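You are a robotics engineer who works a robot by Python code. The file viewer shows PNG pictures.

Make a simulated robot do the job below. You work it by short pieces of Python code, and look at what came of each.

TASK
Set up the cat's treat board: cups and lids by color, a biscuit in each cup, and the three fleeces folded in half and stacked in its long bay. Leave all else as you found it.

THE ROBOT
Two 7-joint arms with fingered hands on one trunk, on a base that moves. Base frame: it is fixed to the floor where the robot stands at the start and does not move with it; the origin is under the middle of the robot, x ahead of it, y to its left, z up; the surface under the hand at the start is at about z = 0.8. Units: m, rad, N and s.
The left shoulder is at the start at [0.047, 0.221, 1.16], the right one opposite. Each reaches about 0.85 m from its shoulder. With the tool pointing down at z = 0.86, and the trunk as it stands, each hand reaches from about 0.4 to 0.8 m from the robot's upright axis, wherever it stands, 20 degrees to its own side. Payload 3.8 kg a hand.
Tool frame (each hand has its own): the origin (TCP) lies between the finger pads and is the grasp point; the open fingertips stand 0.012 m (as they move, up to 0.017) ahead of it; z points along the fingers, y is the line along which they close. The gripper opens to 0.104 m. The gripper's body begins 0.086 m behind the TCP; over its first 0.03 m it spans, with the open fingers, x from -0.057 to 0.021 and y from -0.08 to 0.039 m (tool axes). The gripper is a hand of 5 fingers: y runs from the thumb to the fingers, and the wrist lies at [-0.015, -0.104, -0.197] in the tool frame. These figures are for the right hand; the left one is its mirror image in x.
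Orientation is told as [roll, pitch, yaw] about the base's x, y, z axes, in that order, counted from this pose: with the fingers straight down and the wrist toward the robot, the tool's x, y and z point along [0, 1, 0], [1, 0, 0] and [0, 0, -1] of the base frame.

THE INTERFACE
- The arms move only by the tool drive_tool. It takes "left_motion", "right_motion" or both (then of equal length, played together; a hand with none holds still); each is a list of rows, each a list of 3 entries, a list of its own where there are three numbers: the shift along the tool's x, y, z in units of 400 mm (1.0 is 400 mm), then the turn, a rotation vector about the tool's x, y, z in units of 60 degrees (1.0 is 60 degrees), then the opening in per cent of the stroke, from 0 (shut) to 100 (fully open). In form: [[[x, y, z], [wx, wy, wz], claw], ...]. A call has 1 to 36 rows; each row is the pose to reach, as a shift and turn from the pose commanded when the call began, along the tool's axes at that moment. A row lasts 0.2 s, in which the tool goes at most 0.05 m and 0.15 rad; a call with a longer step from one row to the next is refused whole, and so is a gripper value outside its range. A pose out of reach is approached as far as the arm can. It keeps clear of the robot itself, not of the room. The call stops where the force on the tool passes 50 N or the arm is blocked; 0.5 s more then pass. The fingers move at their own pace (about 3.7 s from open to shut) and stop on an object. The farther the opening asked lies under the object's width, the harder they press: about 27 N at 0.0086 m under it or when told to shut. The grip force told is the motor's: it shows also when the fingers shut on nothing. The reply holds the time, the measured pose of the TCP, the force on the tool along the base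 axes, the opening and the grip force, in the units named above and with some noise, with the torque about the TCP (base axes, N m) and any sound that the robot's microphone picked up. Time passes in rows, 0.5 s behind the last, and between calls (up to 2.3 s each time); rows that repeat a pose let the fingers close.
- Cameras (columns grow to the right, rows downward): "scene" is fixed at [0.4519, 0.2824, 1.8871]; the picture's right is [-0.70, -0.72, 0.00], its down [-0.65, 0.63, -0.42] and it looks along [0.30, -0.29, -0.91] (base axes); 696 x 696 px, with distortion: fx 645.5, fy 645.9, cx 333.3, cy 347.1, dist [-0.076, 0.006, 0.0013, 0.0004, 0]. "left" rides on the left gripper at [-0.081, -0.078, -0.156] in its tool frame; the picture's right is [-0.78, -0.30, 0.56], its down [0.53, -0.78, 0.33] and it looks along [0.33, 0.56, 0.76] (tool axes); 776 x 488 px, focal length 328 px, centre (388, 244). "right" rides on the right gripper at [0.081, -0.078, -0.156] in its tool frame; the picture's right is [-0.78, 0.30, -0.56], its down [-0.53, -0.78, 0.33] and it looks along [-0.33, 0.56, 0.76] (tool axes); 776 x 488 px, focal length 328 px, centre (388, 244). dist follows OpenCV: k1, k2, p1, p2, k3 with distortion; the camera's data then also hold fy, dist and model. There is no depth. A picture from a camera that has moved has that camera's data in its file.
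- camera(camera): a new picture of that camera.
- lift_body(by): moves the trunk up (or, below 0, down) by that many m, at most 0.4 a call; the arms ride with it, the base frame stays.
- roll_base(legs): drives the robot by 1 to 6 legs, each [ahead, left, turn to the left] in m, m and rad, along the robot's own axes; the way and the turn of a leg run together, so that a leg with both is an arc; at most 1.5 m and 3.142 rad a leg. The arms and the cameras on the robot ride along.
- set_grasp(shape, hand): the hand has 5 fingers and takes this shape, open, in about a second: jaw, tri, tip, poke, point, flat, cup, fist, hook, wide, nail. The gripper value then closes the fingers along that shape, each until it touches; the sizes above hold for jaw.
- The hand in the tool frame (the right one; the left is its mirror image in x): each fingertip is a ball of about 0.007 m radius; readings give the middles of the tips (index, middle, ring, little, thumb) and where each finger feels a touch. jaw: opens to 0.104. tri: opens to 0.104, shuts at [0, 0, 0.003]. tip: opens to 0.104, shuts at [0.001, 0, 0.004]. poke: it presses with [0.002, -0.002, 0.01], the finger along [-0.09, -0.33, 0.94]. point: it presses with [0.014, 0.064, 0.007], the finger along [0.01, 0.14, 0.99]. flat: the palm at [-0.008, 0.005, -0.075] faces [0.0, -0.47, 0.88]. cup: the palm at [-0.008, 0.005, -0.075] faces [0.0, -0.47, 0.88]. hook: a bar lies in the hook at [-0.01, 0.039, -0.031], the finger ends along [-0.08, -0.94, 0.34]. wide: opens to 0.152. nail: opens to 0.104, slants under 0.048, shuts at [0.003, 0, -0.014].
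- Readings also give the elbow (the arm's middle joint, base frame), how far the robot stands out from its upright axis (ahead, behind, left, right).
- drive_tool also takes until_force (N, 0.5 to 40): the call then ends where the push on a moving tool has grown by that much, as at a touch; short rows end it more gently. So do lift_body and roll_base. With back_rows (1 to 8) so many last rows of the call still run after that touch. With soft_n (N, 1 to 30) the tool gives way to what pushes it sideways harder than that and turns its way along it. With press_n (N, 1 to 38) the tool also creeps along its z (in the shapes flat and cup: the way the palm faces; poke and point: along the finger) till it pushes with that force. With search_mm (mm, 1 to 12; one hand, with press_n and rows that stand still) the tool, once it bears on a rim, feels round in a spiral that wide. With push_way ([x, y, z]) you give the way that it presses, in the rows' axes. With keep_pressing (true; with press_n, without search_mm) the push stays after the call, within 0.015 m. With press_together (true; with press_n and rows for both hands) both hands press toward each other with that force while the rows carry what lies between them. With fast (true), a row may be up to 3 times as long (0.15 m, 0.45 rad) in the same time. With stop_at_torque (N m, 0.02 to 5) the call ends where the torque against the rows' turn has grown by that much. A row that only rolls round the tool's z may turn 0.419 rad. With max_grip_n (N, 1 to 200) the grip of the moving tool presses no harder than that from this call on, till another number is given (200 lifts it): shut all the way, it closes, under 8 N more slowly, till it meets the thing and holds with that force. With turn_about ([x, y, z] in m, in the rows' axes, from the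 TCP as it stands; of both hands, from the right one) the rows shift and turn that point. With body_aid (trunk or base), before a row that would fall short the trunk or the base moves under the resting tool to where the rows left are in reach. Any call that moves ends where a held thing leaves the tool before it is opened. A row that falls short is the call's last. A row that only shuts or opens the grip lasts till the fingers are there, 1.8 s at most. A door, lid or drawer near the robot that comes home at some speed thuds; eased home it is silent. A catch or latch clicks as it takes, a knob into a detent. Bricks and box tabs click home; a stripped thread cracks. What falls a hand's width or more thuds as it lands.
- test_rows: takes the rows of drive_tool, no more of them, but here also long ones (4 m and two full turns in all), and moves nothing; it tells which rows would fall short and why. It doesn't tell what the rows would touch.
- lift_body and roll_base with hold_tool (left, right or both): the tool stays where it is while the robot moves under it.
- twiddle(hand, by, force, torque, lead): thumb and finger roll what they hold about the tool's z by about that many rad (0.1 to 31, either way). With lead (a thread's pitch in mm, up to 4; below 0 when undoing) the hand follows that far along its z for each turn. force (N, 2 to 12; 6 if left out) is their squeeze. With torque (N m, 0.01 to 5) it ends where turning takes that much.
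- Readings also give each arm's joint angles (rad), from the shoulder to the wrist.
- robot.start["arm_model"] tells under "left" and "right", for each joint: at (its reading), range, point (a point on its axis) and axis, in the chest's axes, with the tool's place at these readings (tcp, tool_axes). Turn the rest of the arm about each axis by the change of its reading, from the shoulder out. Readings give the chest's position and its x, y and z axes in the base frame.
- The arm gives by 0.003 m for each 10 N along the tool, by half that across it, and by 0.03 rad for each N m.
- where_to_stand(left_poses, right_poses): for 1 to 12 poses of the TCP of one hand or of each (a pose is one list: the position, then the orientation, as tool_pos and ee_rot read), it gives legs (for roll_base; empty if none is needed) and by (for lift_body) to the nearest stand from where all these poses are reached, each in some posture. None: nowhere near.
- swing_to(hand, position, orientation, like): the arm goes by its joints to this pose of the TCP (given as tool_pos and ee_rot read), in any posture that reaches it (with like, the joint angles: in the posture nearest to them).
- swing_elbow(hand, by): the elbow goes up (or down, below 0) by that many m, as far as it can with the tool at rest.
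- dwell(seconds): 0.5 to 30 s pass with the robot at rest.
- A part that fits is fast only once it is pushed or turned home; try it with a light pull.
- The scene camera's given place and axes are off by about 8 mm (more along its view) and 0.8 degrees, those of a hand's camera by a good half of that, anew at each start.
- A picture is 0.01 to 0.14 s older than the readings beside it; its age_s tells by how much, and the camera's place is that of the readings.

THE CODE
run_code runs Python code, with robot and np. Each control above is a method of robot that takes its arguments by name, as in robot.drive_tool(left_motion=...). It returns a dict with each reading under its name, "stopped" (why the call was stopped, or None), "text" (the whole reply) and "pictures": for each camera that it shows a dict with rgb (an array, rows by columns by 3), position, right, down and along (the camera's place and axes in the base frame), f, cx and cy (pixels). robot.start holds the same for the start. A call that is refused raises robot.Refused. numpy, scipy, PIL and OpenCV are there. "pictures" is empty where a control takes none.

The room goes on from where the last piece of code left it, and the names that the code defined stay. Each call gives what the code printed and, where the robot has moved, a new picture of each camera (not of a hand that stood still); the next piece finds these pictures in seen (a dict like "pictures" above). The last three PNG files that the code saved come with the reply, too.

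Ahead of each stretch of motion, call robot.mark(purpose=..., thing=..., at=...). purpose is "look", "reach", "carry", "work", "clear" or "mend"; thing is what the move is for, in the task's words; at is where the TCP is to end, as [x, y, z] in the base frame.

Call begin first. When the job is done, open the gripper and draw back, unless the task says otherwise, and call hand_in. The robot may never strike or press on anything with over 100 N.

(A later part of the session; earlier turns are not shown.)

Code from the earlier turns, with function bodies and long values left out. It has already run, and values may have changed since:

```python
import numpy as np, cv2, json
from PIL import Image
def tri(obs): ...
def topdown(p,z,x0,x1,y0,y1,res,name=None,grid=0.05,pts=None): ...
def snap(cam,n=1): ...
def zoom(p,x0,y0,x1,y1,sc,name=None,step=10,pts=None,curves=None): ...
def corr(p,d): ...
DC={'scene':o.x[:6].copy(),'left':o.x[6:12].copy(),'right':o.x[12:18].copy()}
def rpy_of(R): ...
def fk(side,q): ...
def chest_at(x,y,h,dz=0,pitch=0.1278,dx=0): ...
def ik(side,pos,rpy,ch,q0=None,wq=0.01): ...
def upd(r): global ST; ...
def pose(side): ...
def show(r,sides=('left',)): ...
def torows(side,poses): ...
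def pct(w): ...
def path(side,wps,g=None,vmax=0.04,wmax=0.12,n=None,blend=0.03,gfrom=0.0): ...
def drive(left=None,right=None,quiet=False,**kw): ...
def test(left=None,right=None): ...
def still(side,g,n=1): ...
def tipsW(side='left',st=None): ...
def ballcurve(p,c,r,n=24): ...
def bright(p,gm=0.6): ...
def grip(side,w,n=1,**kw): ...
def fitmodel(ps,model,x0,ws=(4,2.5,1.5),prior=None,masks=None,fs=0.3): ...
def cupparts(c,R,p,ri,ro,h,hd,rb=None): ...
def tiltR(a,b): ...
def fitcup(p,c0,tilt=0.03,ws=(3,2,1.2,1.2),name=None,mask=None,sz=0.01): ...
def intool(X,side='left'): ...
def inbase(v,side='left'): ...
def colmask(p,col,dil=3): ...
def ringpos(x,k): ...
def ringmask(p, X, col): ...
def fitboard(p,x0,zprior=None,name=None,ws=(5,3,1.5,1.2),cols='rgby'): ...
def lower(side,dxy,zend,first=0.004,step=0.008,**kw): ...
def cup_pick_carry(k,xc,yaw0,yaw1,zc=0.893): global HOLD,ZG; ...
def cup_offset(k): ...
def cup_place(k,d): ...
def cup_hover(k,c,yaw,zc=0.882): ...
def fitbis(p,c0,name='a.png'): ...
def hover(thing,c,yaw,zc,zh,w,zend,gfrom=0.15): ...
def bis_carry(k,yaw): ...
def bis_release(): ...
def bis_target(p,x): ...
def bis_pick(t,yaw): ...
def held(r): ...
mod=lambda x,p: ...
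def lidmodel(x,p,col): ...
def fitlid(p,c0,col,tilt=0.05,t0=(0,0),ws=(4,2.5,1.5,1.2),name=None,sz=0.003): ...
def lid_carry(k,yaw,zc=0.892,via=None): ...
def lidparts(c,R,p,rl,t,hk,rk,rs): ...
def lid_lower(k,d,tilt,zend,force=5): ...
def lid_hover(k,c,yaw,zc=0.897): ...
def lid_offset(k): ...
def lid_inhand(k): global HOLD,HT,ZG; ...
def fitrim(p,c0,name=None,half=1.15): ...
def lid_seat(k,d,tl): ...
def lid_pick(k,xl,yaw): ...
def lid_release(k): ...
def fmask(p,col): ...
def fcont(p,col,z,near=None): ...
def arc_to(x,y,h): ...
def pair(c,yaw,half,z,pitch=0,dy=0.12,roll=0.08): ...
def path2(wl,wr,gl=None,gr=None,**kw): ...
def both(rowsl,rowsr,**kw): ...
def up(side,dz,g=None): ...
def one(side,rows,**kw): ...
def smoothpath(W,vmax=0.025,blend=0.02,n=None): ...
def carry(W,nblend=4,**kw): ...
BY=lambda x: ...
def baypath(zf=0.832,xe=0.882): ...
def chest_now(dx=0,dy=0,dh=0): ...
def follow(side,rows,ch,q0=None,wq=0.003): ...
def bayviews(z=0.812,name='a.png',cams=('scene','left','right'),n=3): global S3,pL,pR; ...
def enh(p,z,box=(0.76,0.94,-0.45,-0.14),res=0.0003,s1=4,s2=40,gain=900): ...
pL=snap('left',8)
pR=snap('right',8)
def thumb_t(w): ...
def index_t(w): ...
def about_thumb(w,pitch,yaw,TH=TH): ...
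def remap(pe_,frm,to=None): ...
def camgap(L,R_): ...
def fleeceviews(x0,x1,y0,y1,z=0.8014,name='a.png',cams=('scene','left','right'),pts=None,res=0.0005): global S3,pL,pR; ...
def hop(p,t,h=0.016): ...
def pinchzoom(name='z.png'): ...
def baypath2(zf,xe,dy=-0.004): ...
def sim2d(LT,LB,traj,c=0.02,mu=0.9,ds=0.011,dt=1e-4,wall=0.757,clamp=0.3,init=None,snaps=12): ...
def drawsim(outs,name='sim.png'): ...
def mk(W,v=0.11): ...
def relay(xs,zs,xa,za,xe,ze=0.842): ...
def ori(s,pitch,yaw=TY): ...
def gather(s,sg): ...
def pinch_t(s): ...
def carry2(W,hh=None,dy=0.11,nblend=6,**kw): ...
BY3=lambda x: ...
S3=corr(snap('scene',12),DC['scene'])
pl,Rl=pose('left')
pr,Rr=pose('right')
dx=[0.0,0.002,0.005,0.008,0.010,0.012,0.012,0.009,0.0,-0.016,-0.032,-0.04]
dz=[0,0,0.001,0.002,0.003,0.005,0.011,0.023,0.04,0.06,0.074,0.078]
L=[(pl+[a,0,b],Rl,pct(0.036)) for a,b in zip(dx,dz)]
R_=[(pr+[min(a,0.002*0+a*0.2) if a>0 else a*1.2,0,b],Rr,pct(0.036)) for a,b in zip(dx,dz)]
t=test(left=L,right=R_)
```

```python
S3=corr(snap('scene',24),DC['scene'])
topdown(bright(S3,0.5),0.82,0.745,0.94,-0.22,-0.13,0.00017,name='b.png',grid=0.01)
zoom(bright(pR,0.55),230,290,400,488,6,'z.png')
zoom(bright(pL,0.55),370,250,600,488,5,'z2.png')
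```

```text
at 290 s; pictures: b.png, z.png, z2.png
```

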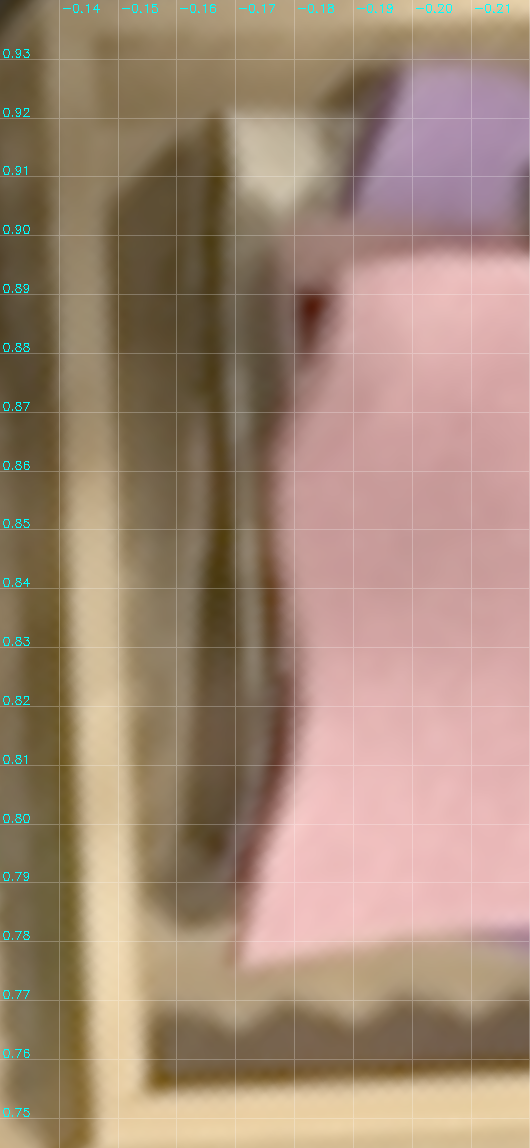

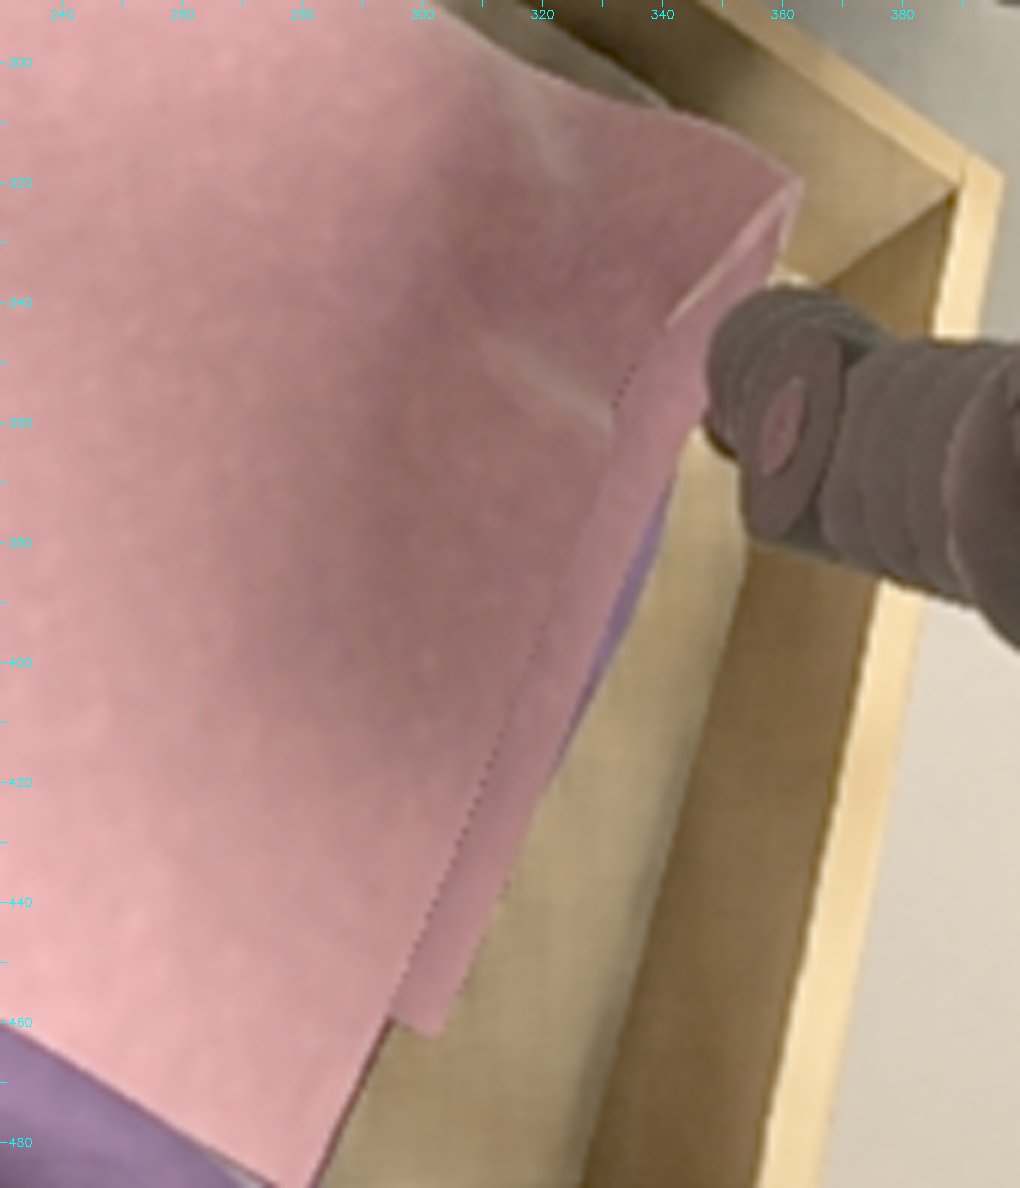

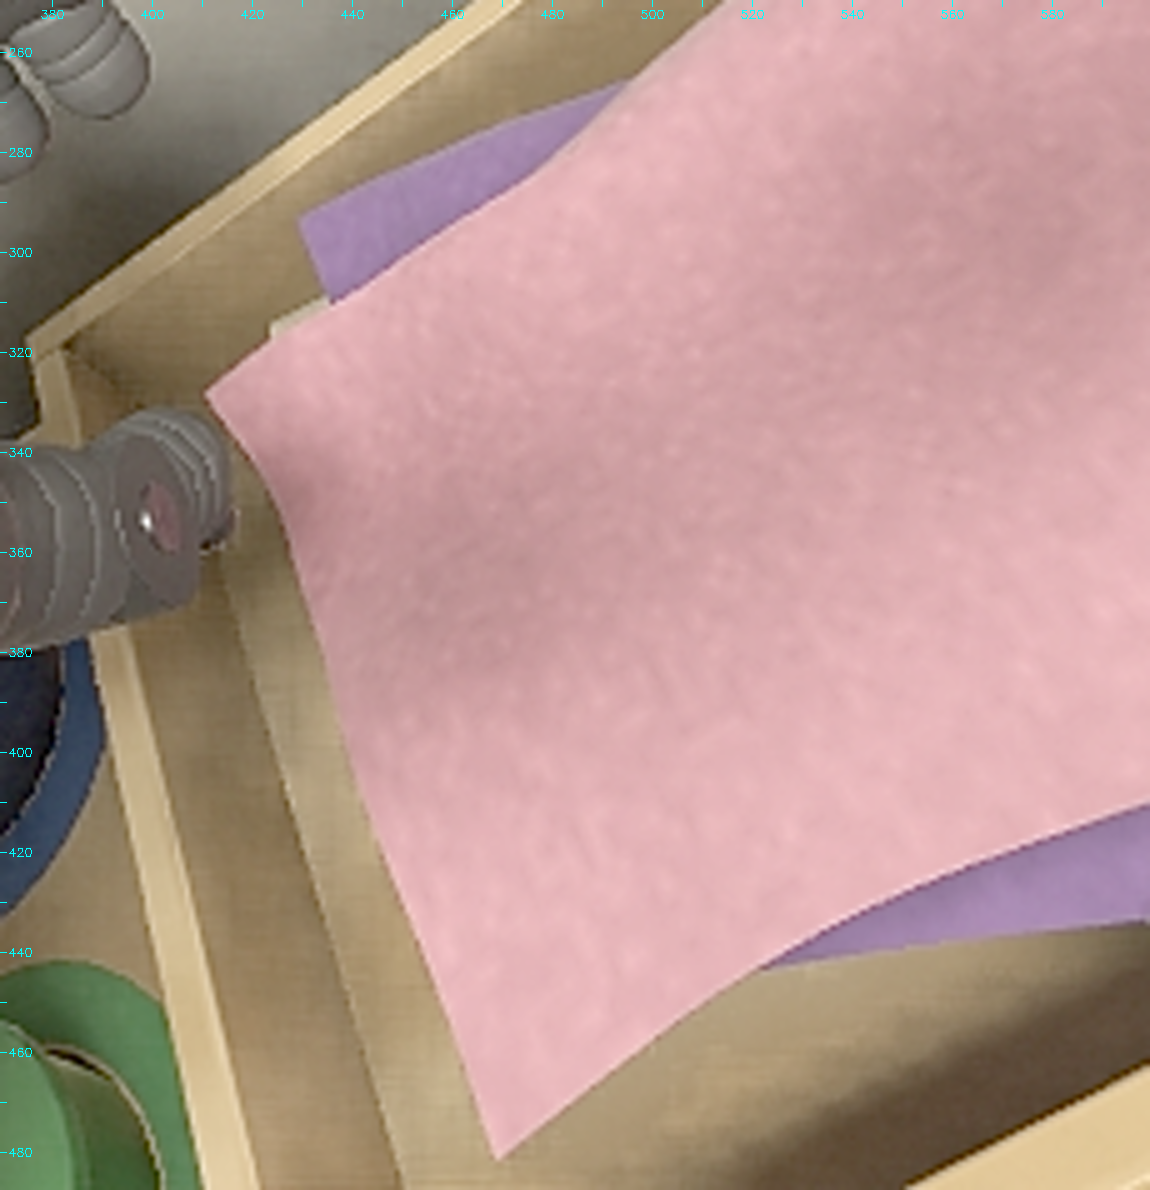

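```python
zoom(bright(pR,0.6),20,90,220,230,5,'z.png')
zoom(bright(pL,0.6),600,80,776,220,5,'z2.png')
zoom(bright(S3,0.6),320,170,510,350,6,'z3.png')
```

```text
at 290 s; pictures: z.png, z2.png, z3.png
```

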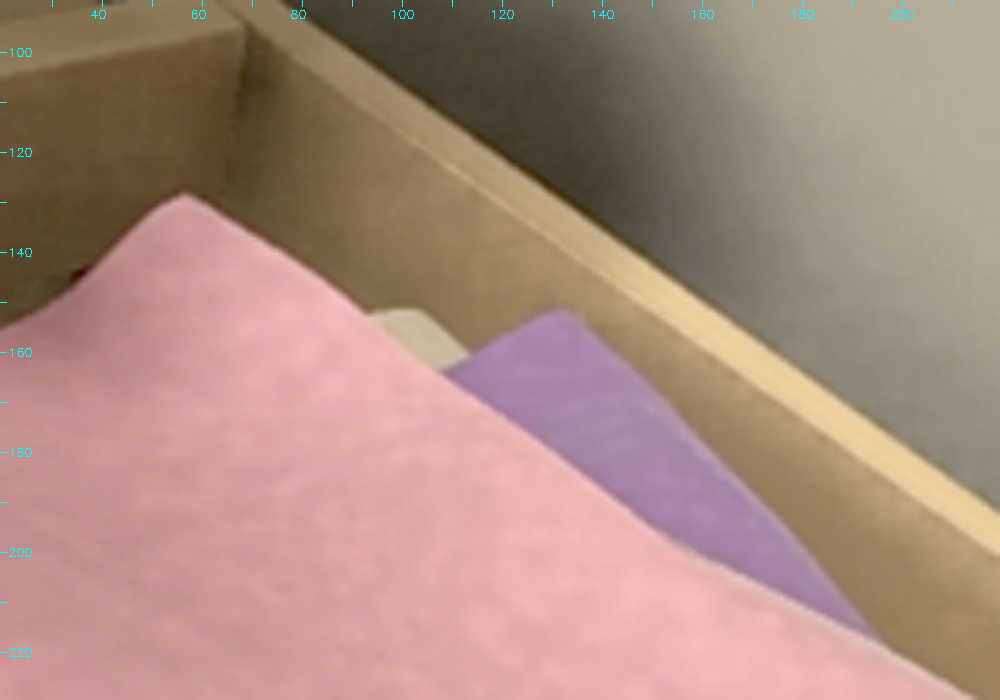

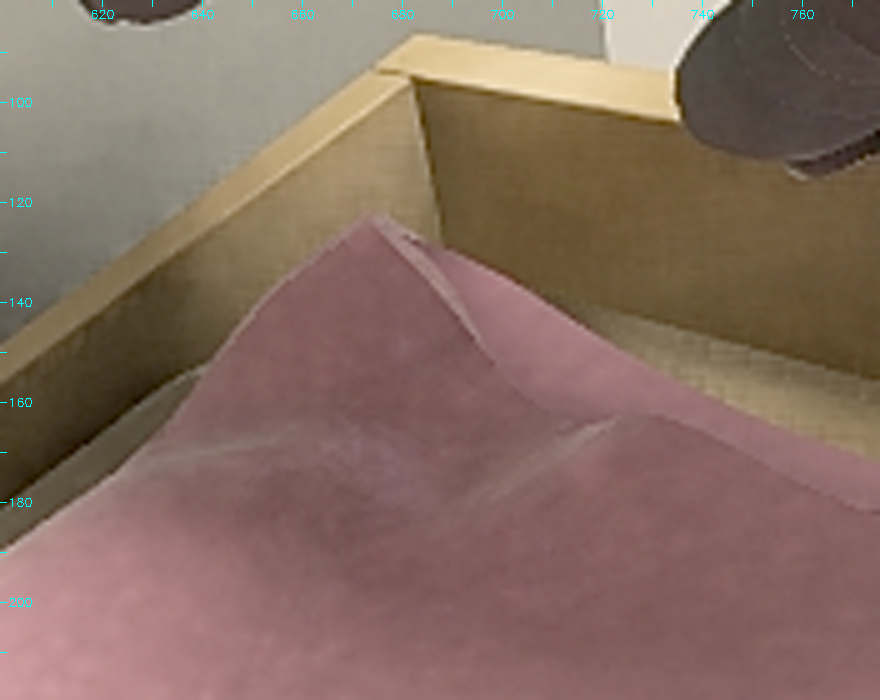

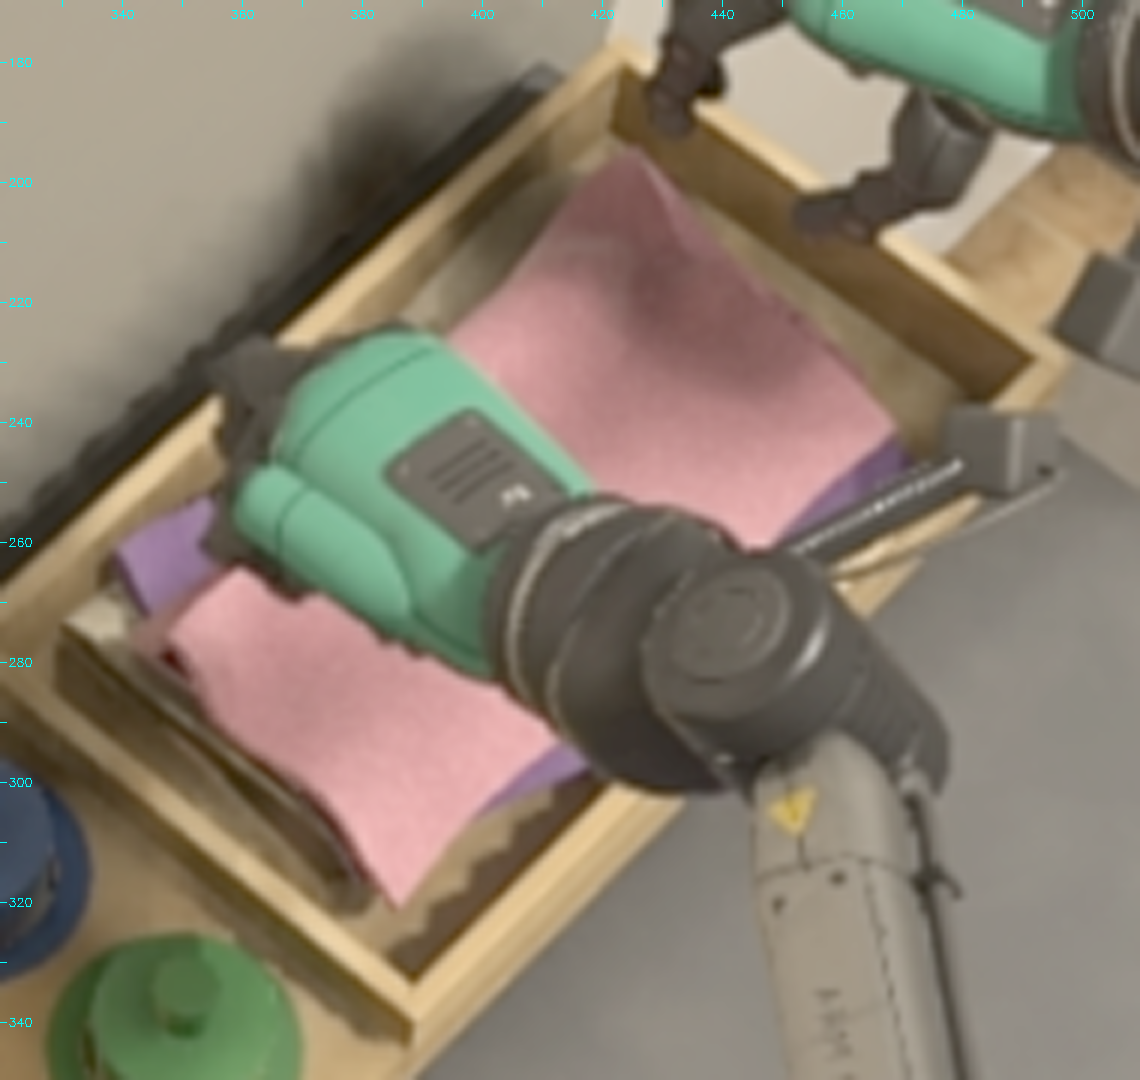

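```python
for nm,o in {'pink fold left':[(pL,(410.5,328.5)),(pR,(57,128.5)),(S3,(348,276))],
 'pink fold right':[(pL,(674.5,122.5)),(pR,(363,320)),(S3,(425,194))],
 'purple fold left':[(pL,(429.5,293)),(pR,(132.5,151.5)),(S3,(339,261.5))],
 'cream fold left':[(pL,(423.5,314.5)),(pR,(102,151.5)),(S3,(331,274))],
 'pink top corner left':[(pL,(469.5,481.5)),(S3,(386,321))],
 'bay back right top':[(pL,(682,95.5)),(pR,(389.5,320.5)),(S3,(423,181))],
 'bay back left top':[(pL,(382,318.5)),(pR,(68.5,94.5))]}.items():
    X,res=tri([(p,np.array(u,float)) for p,u in o]); print(nm,X.round(4),res)
```

```text
pink fold left [ 0.8743 -0.1698  0.8627] [array([0.5, 2. ]), array([ 3. , -1.2]), array([0.6, 0.1])]
pink fold right [ 0.9061 -0.4111  0.8548] [array([2.6, 0.2]), array([ 0.7, -1.5]), array([-1.3,  1.4])]
purple fold left [ 0.9155 -0.1882  0.8436] [array([0.1, 1.9]), array([ 2.8, -0.9]), array([0.9, 0.5])]
cream fold left [ 0.9155 -0.1673  0.8241] [array([0.2, 2.3]), array([ 3.3, -1. ]), array([0.9, 0. ])]
pink top corner left [ 0.7749 -0.1661  0.8317] [array([0.4, 1. ]), array([-0.9, -1.1])]
bay back right top [ 0.9372 -0.4422  0.8441] [array([2.7, 0. ]), array([ 0.1, -1.3]), array([-1. ,  0.3])]
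bay back left top [ 0.9047 -0.1445  0.8614] [array([1. , 1.1]), array([ 1.1, -1.6])]
at 290 s; pictures: none, as the robot has not moved
```

```python
robot.mark(purpose='clear',thing='treat board',at=[0.59,-0.16,0.97])
L,R_=path2([([0.59,-0.16,0.97],[0,-0.1,-0.12])],[([0.58,-0.45,0.97],[0,-0.1,0.1])],gl=100,gr=100,vmax=0.028)
t=test(left=L,right=R_); print(len(L),camgap(L,R_),t)
if t.startswith('every'):
    r=drive(left=L,right=R_)
    snap('left',1); pL=snap('left',3); pR=snap('right',3); S3=corr(snap('scene',12),DC['scene'])
    zoom(bright(S3,0.7),230,170,510,425,4,'z.png')
    Image.fromarray(np.concatenate([bright(pL,0.75)['rgb'],bright(pR,0.75)['rgb']],0)).resize((1397,1757),Image.LANCZOS).save('l.png')
    topdown(bright(S3,0.7),0.825,0.72,0.96,-0.48,0.07,0.0004,name='b.png',grid=0.025)
```

```text
13 0.06212524193151306 every row is in reach
left fingertips at the last pose, as now bent (base frame): [[0.614, -0.171, 0.969], [0.617, -0.154, 0.969], [0.58, -0.134, 1.026], [0.579, -0.122, 1.031], [0.564, -0.157, 0.965]]
right fingertips at the last pose, as now bent (base frame): [[0.604, -0.439, 0.968], [0.606, -0.457, 0.968], [0.57, -0.477, 1.024], [0.569, -0.488, 1.031], [0.554, -0.453, 0.964]]
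t 293.2 stopped: None
  left pos [0.5897, -0.1595, 0.971] rot [-0.002, -0.098, -0.117] F [0.0, 0.1, -0.4] w 0.1029 gf 0.1 elbow [0.2909, 0.1289, 1.1309]
  right pos [0.5795, -0.4502, 0.9697] rot [0.0, -0.107, 0.099] F [-0.1, -0.1, 0.7] w 0.0969 gf 0.1 elbow [0.3591, -0.7621, 0.9929]
  # left joints allow a turn about the tool's z of: [3.665, -2.094]
  # right joints allow a turn about the tool's z of: [2.443, -3.665]
at 296 s; pictures: scene, right, left, z.png, l.png, b.png
```

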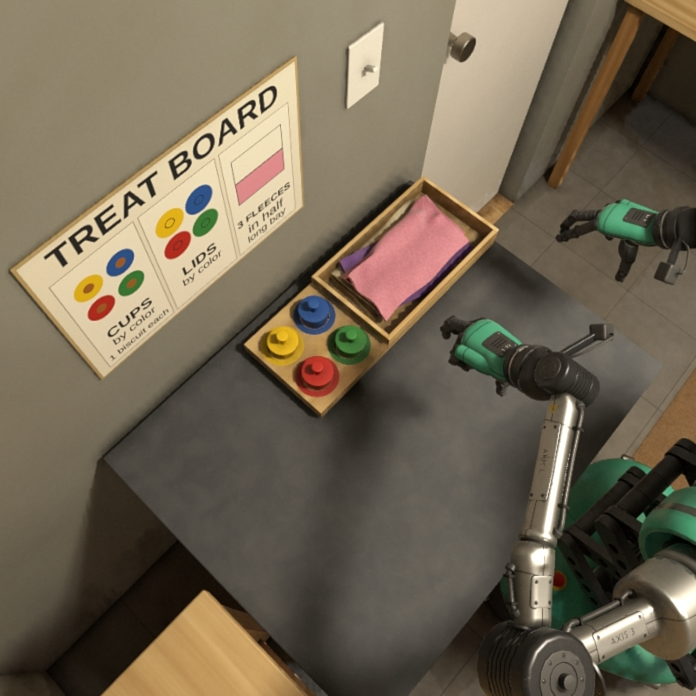

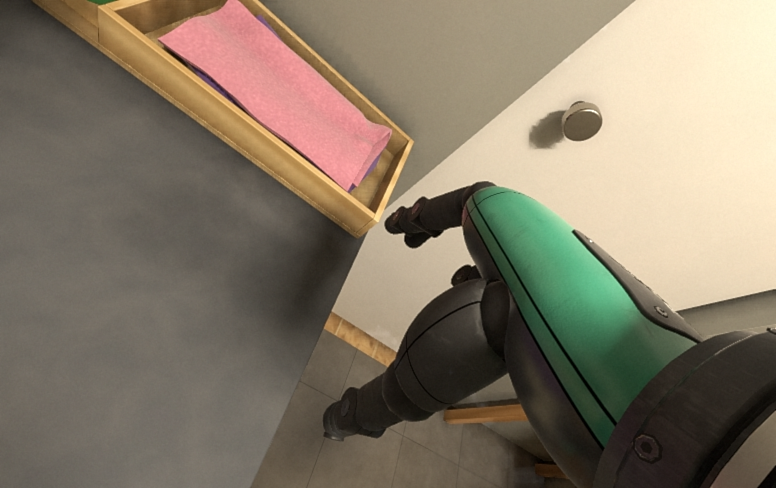

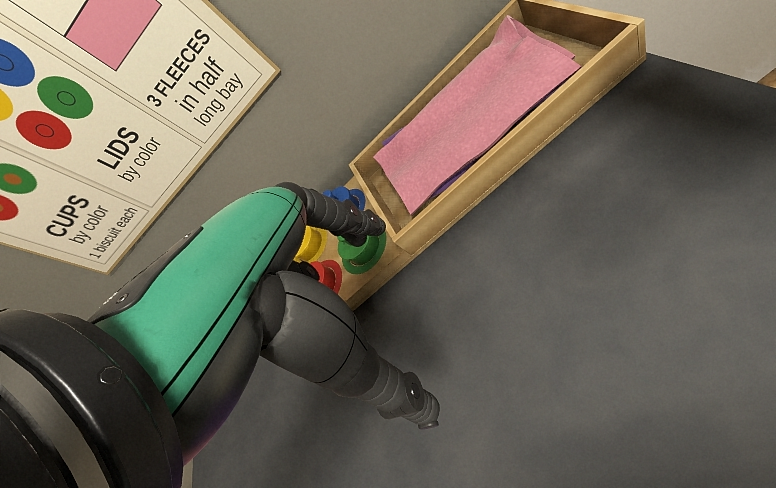

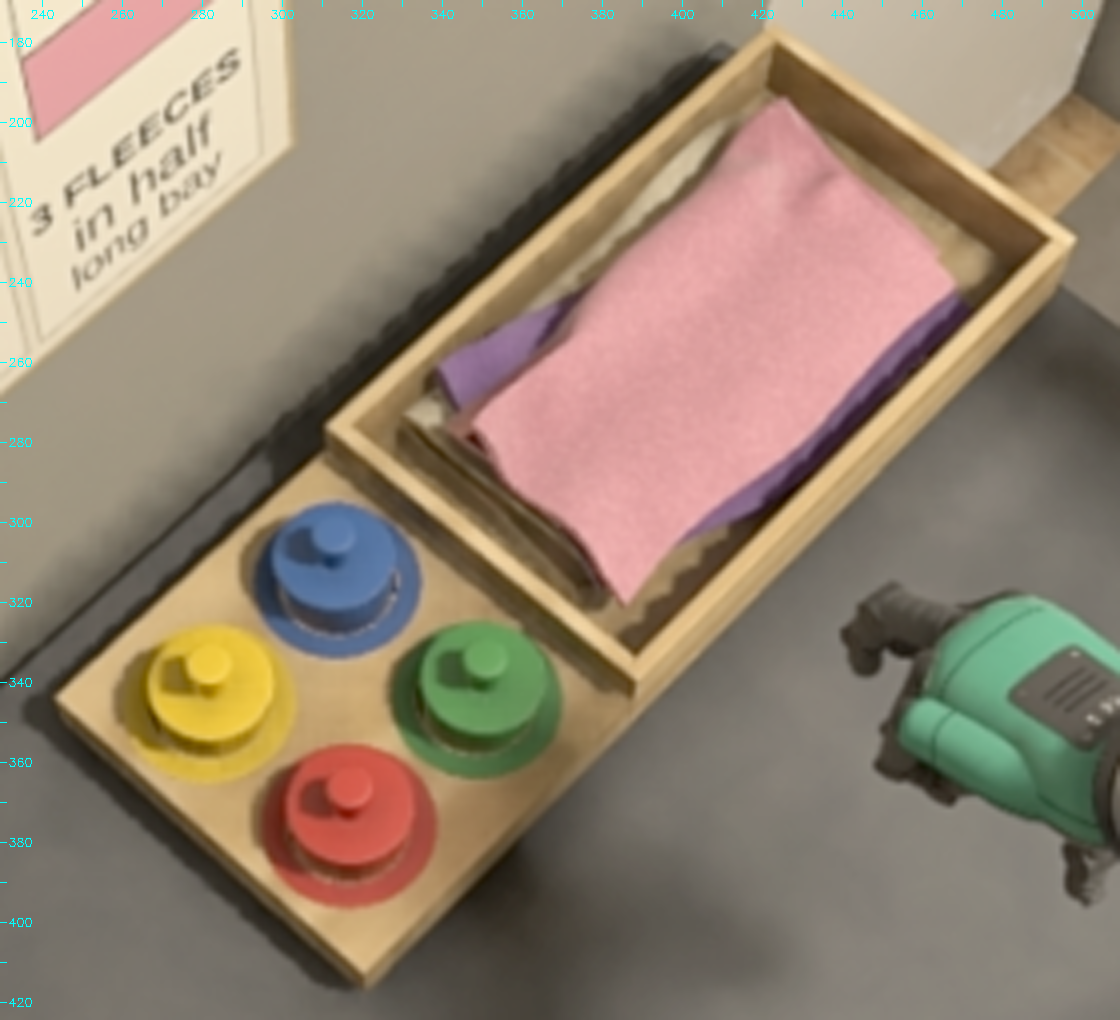

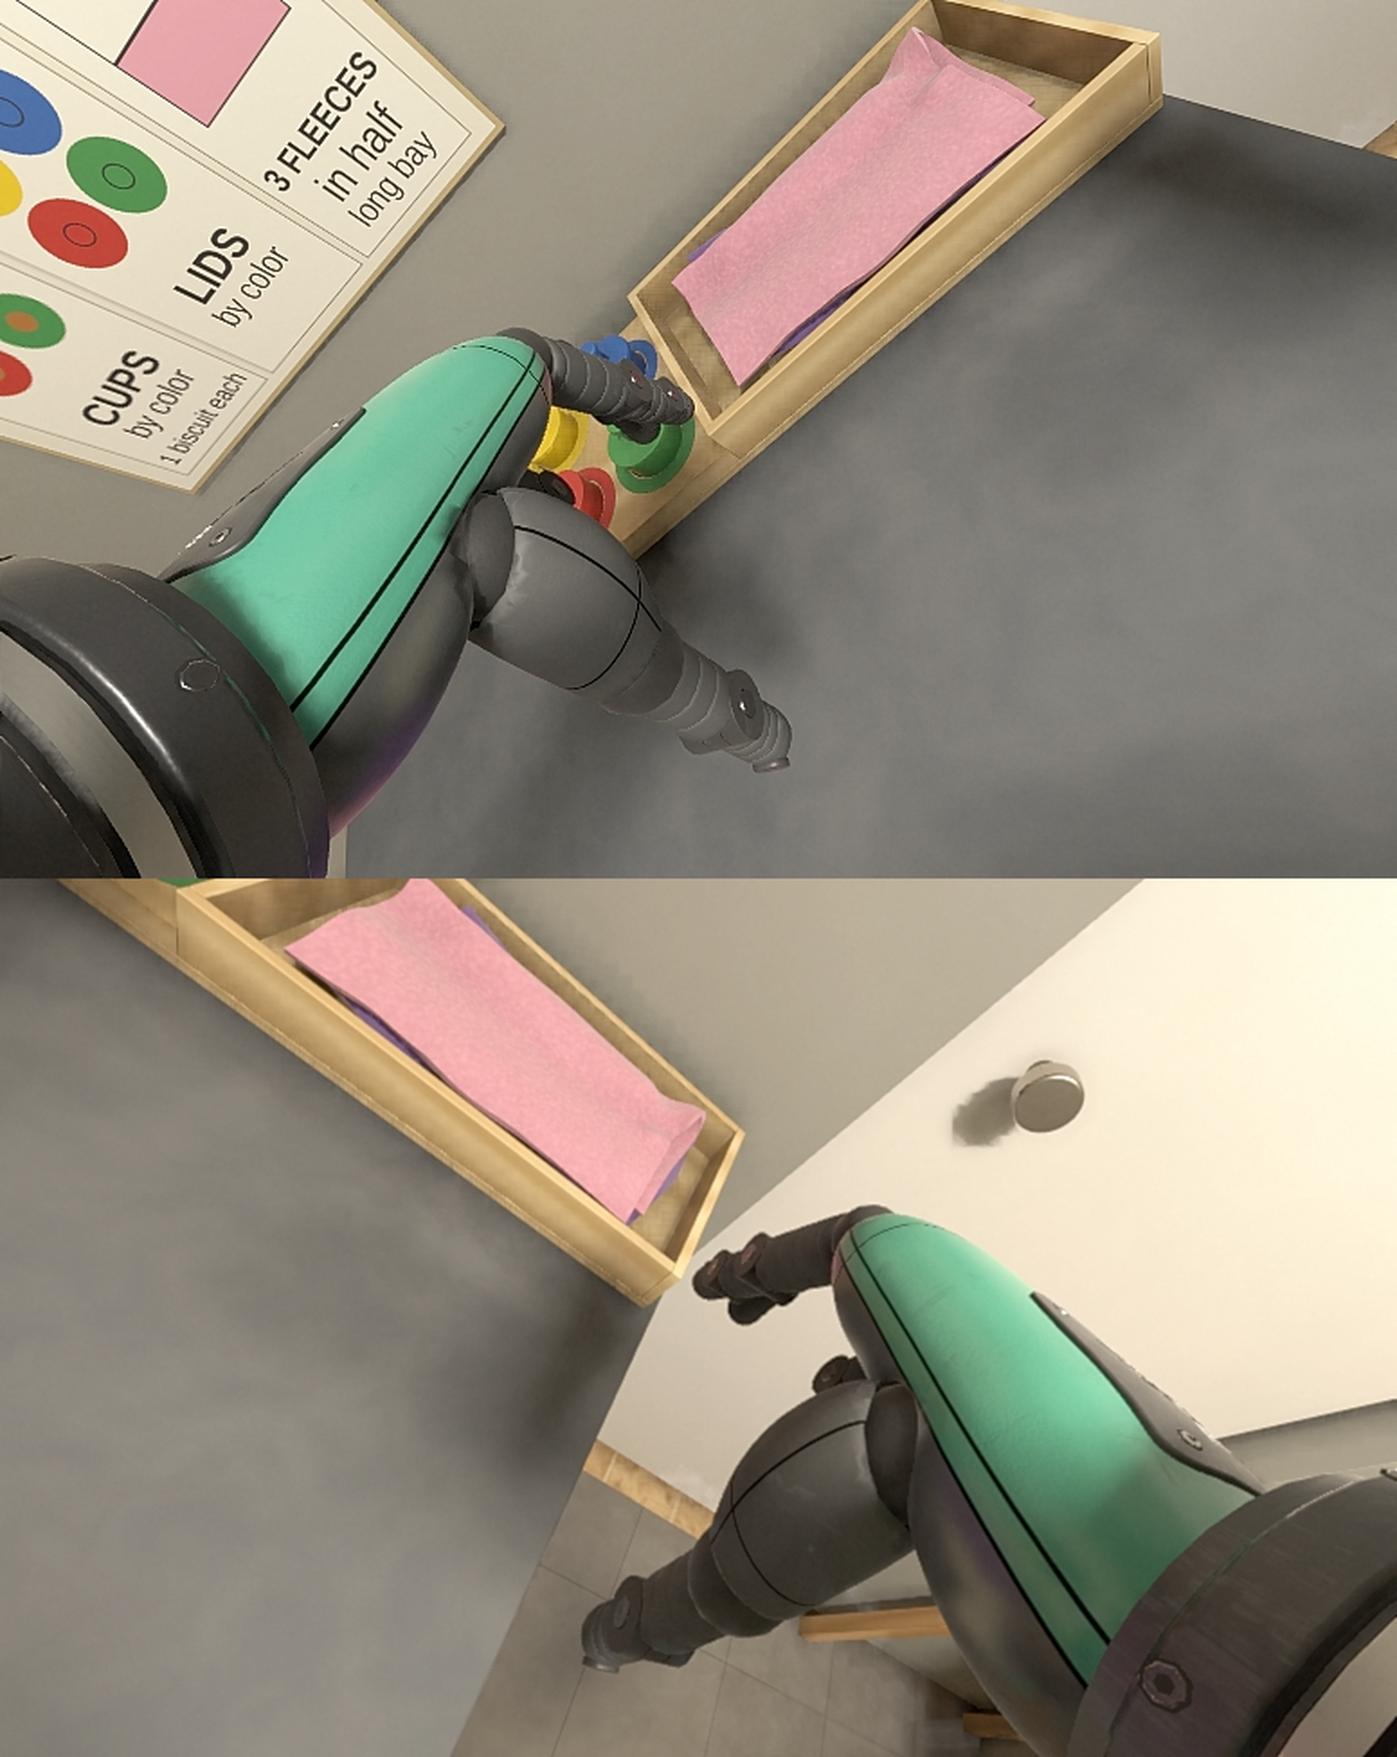

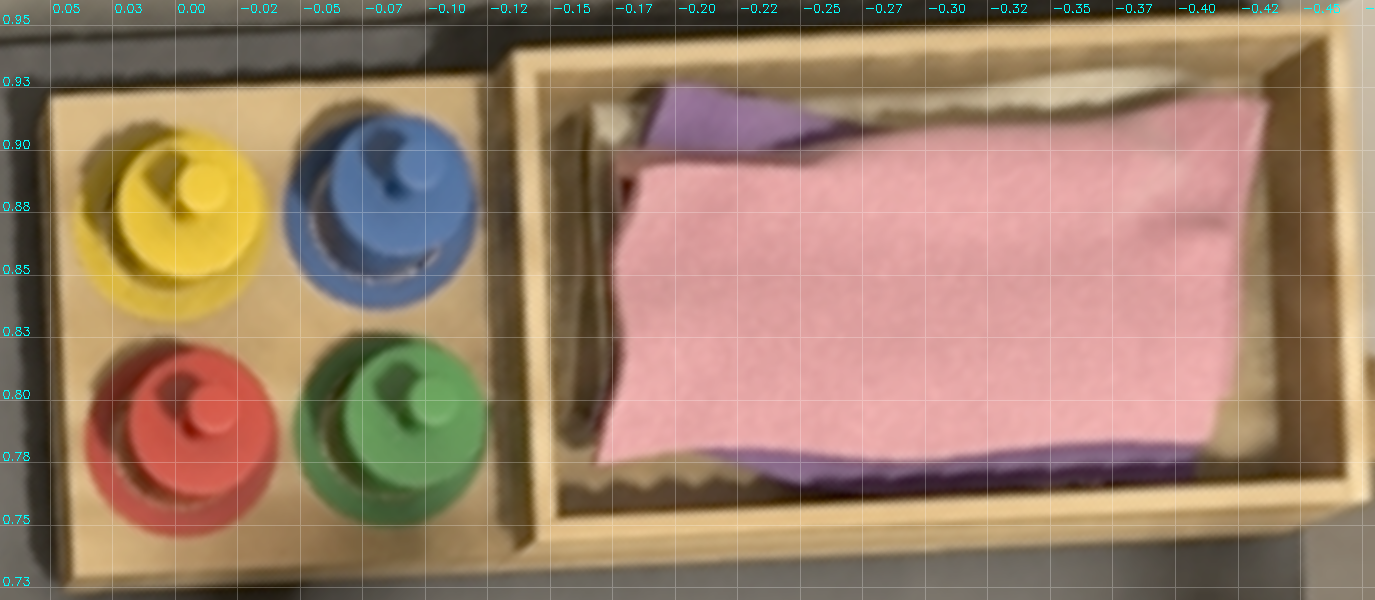

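```python
pR=snap('right',10); pL=snap('left',10)
zoom(bright(pR,0.6),300,110,420,215,9,'z.png')
zoom(bright(pL,0.6),390,100,520,230,8,'z2.png')
```

```text
at 301 s; pictures: z.png, z2.png
```

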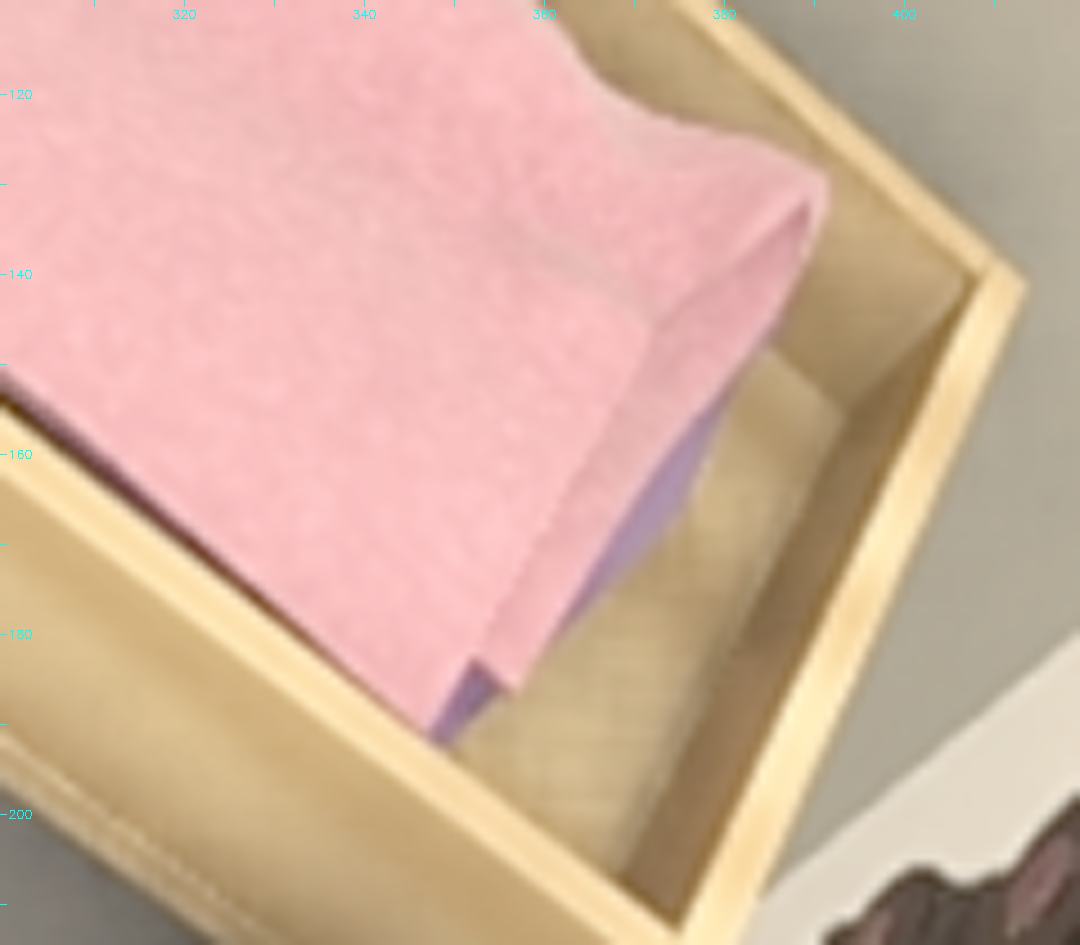

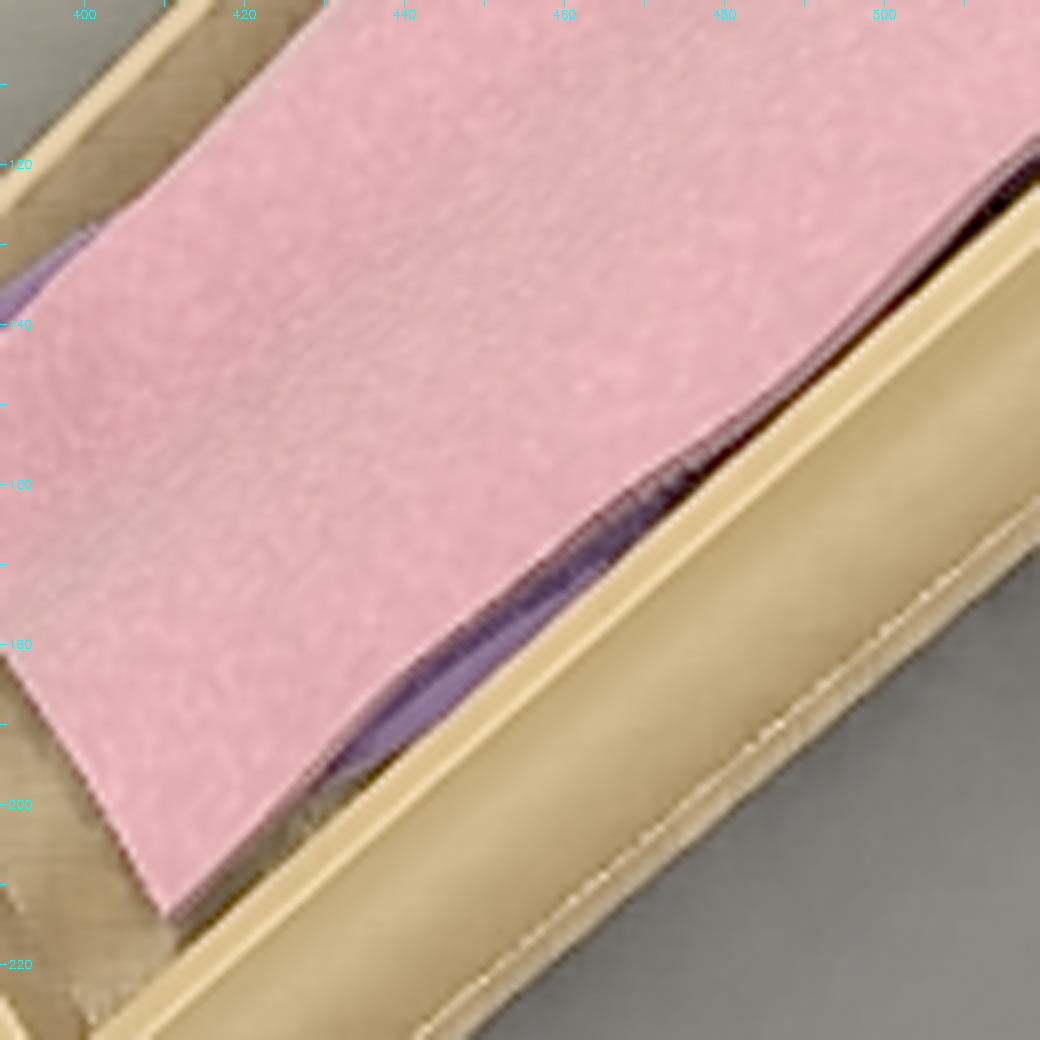

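Request:
hand_in()

```text
Handed in.
```

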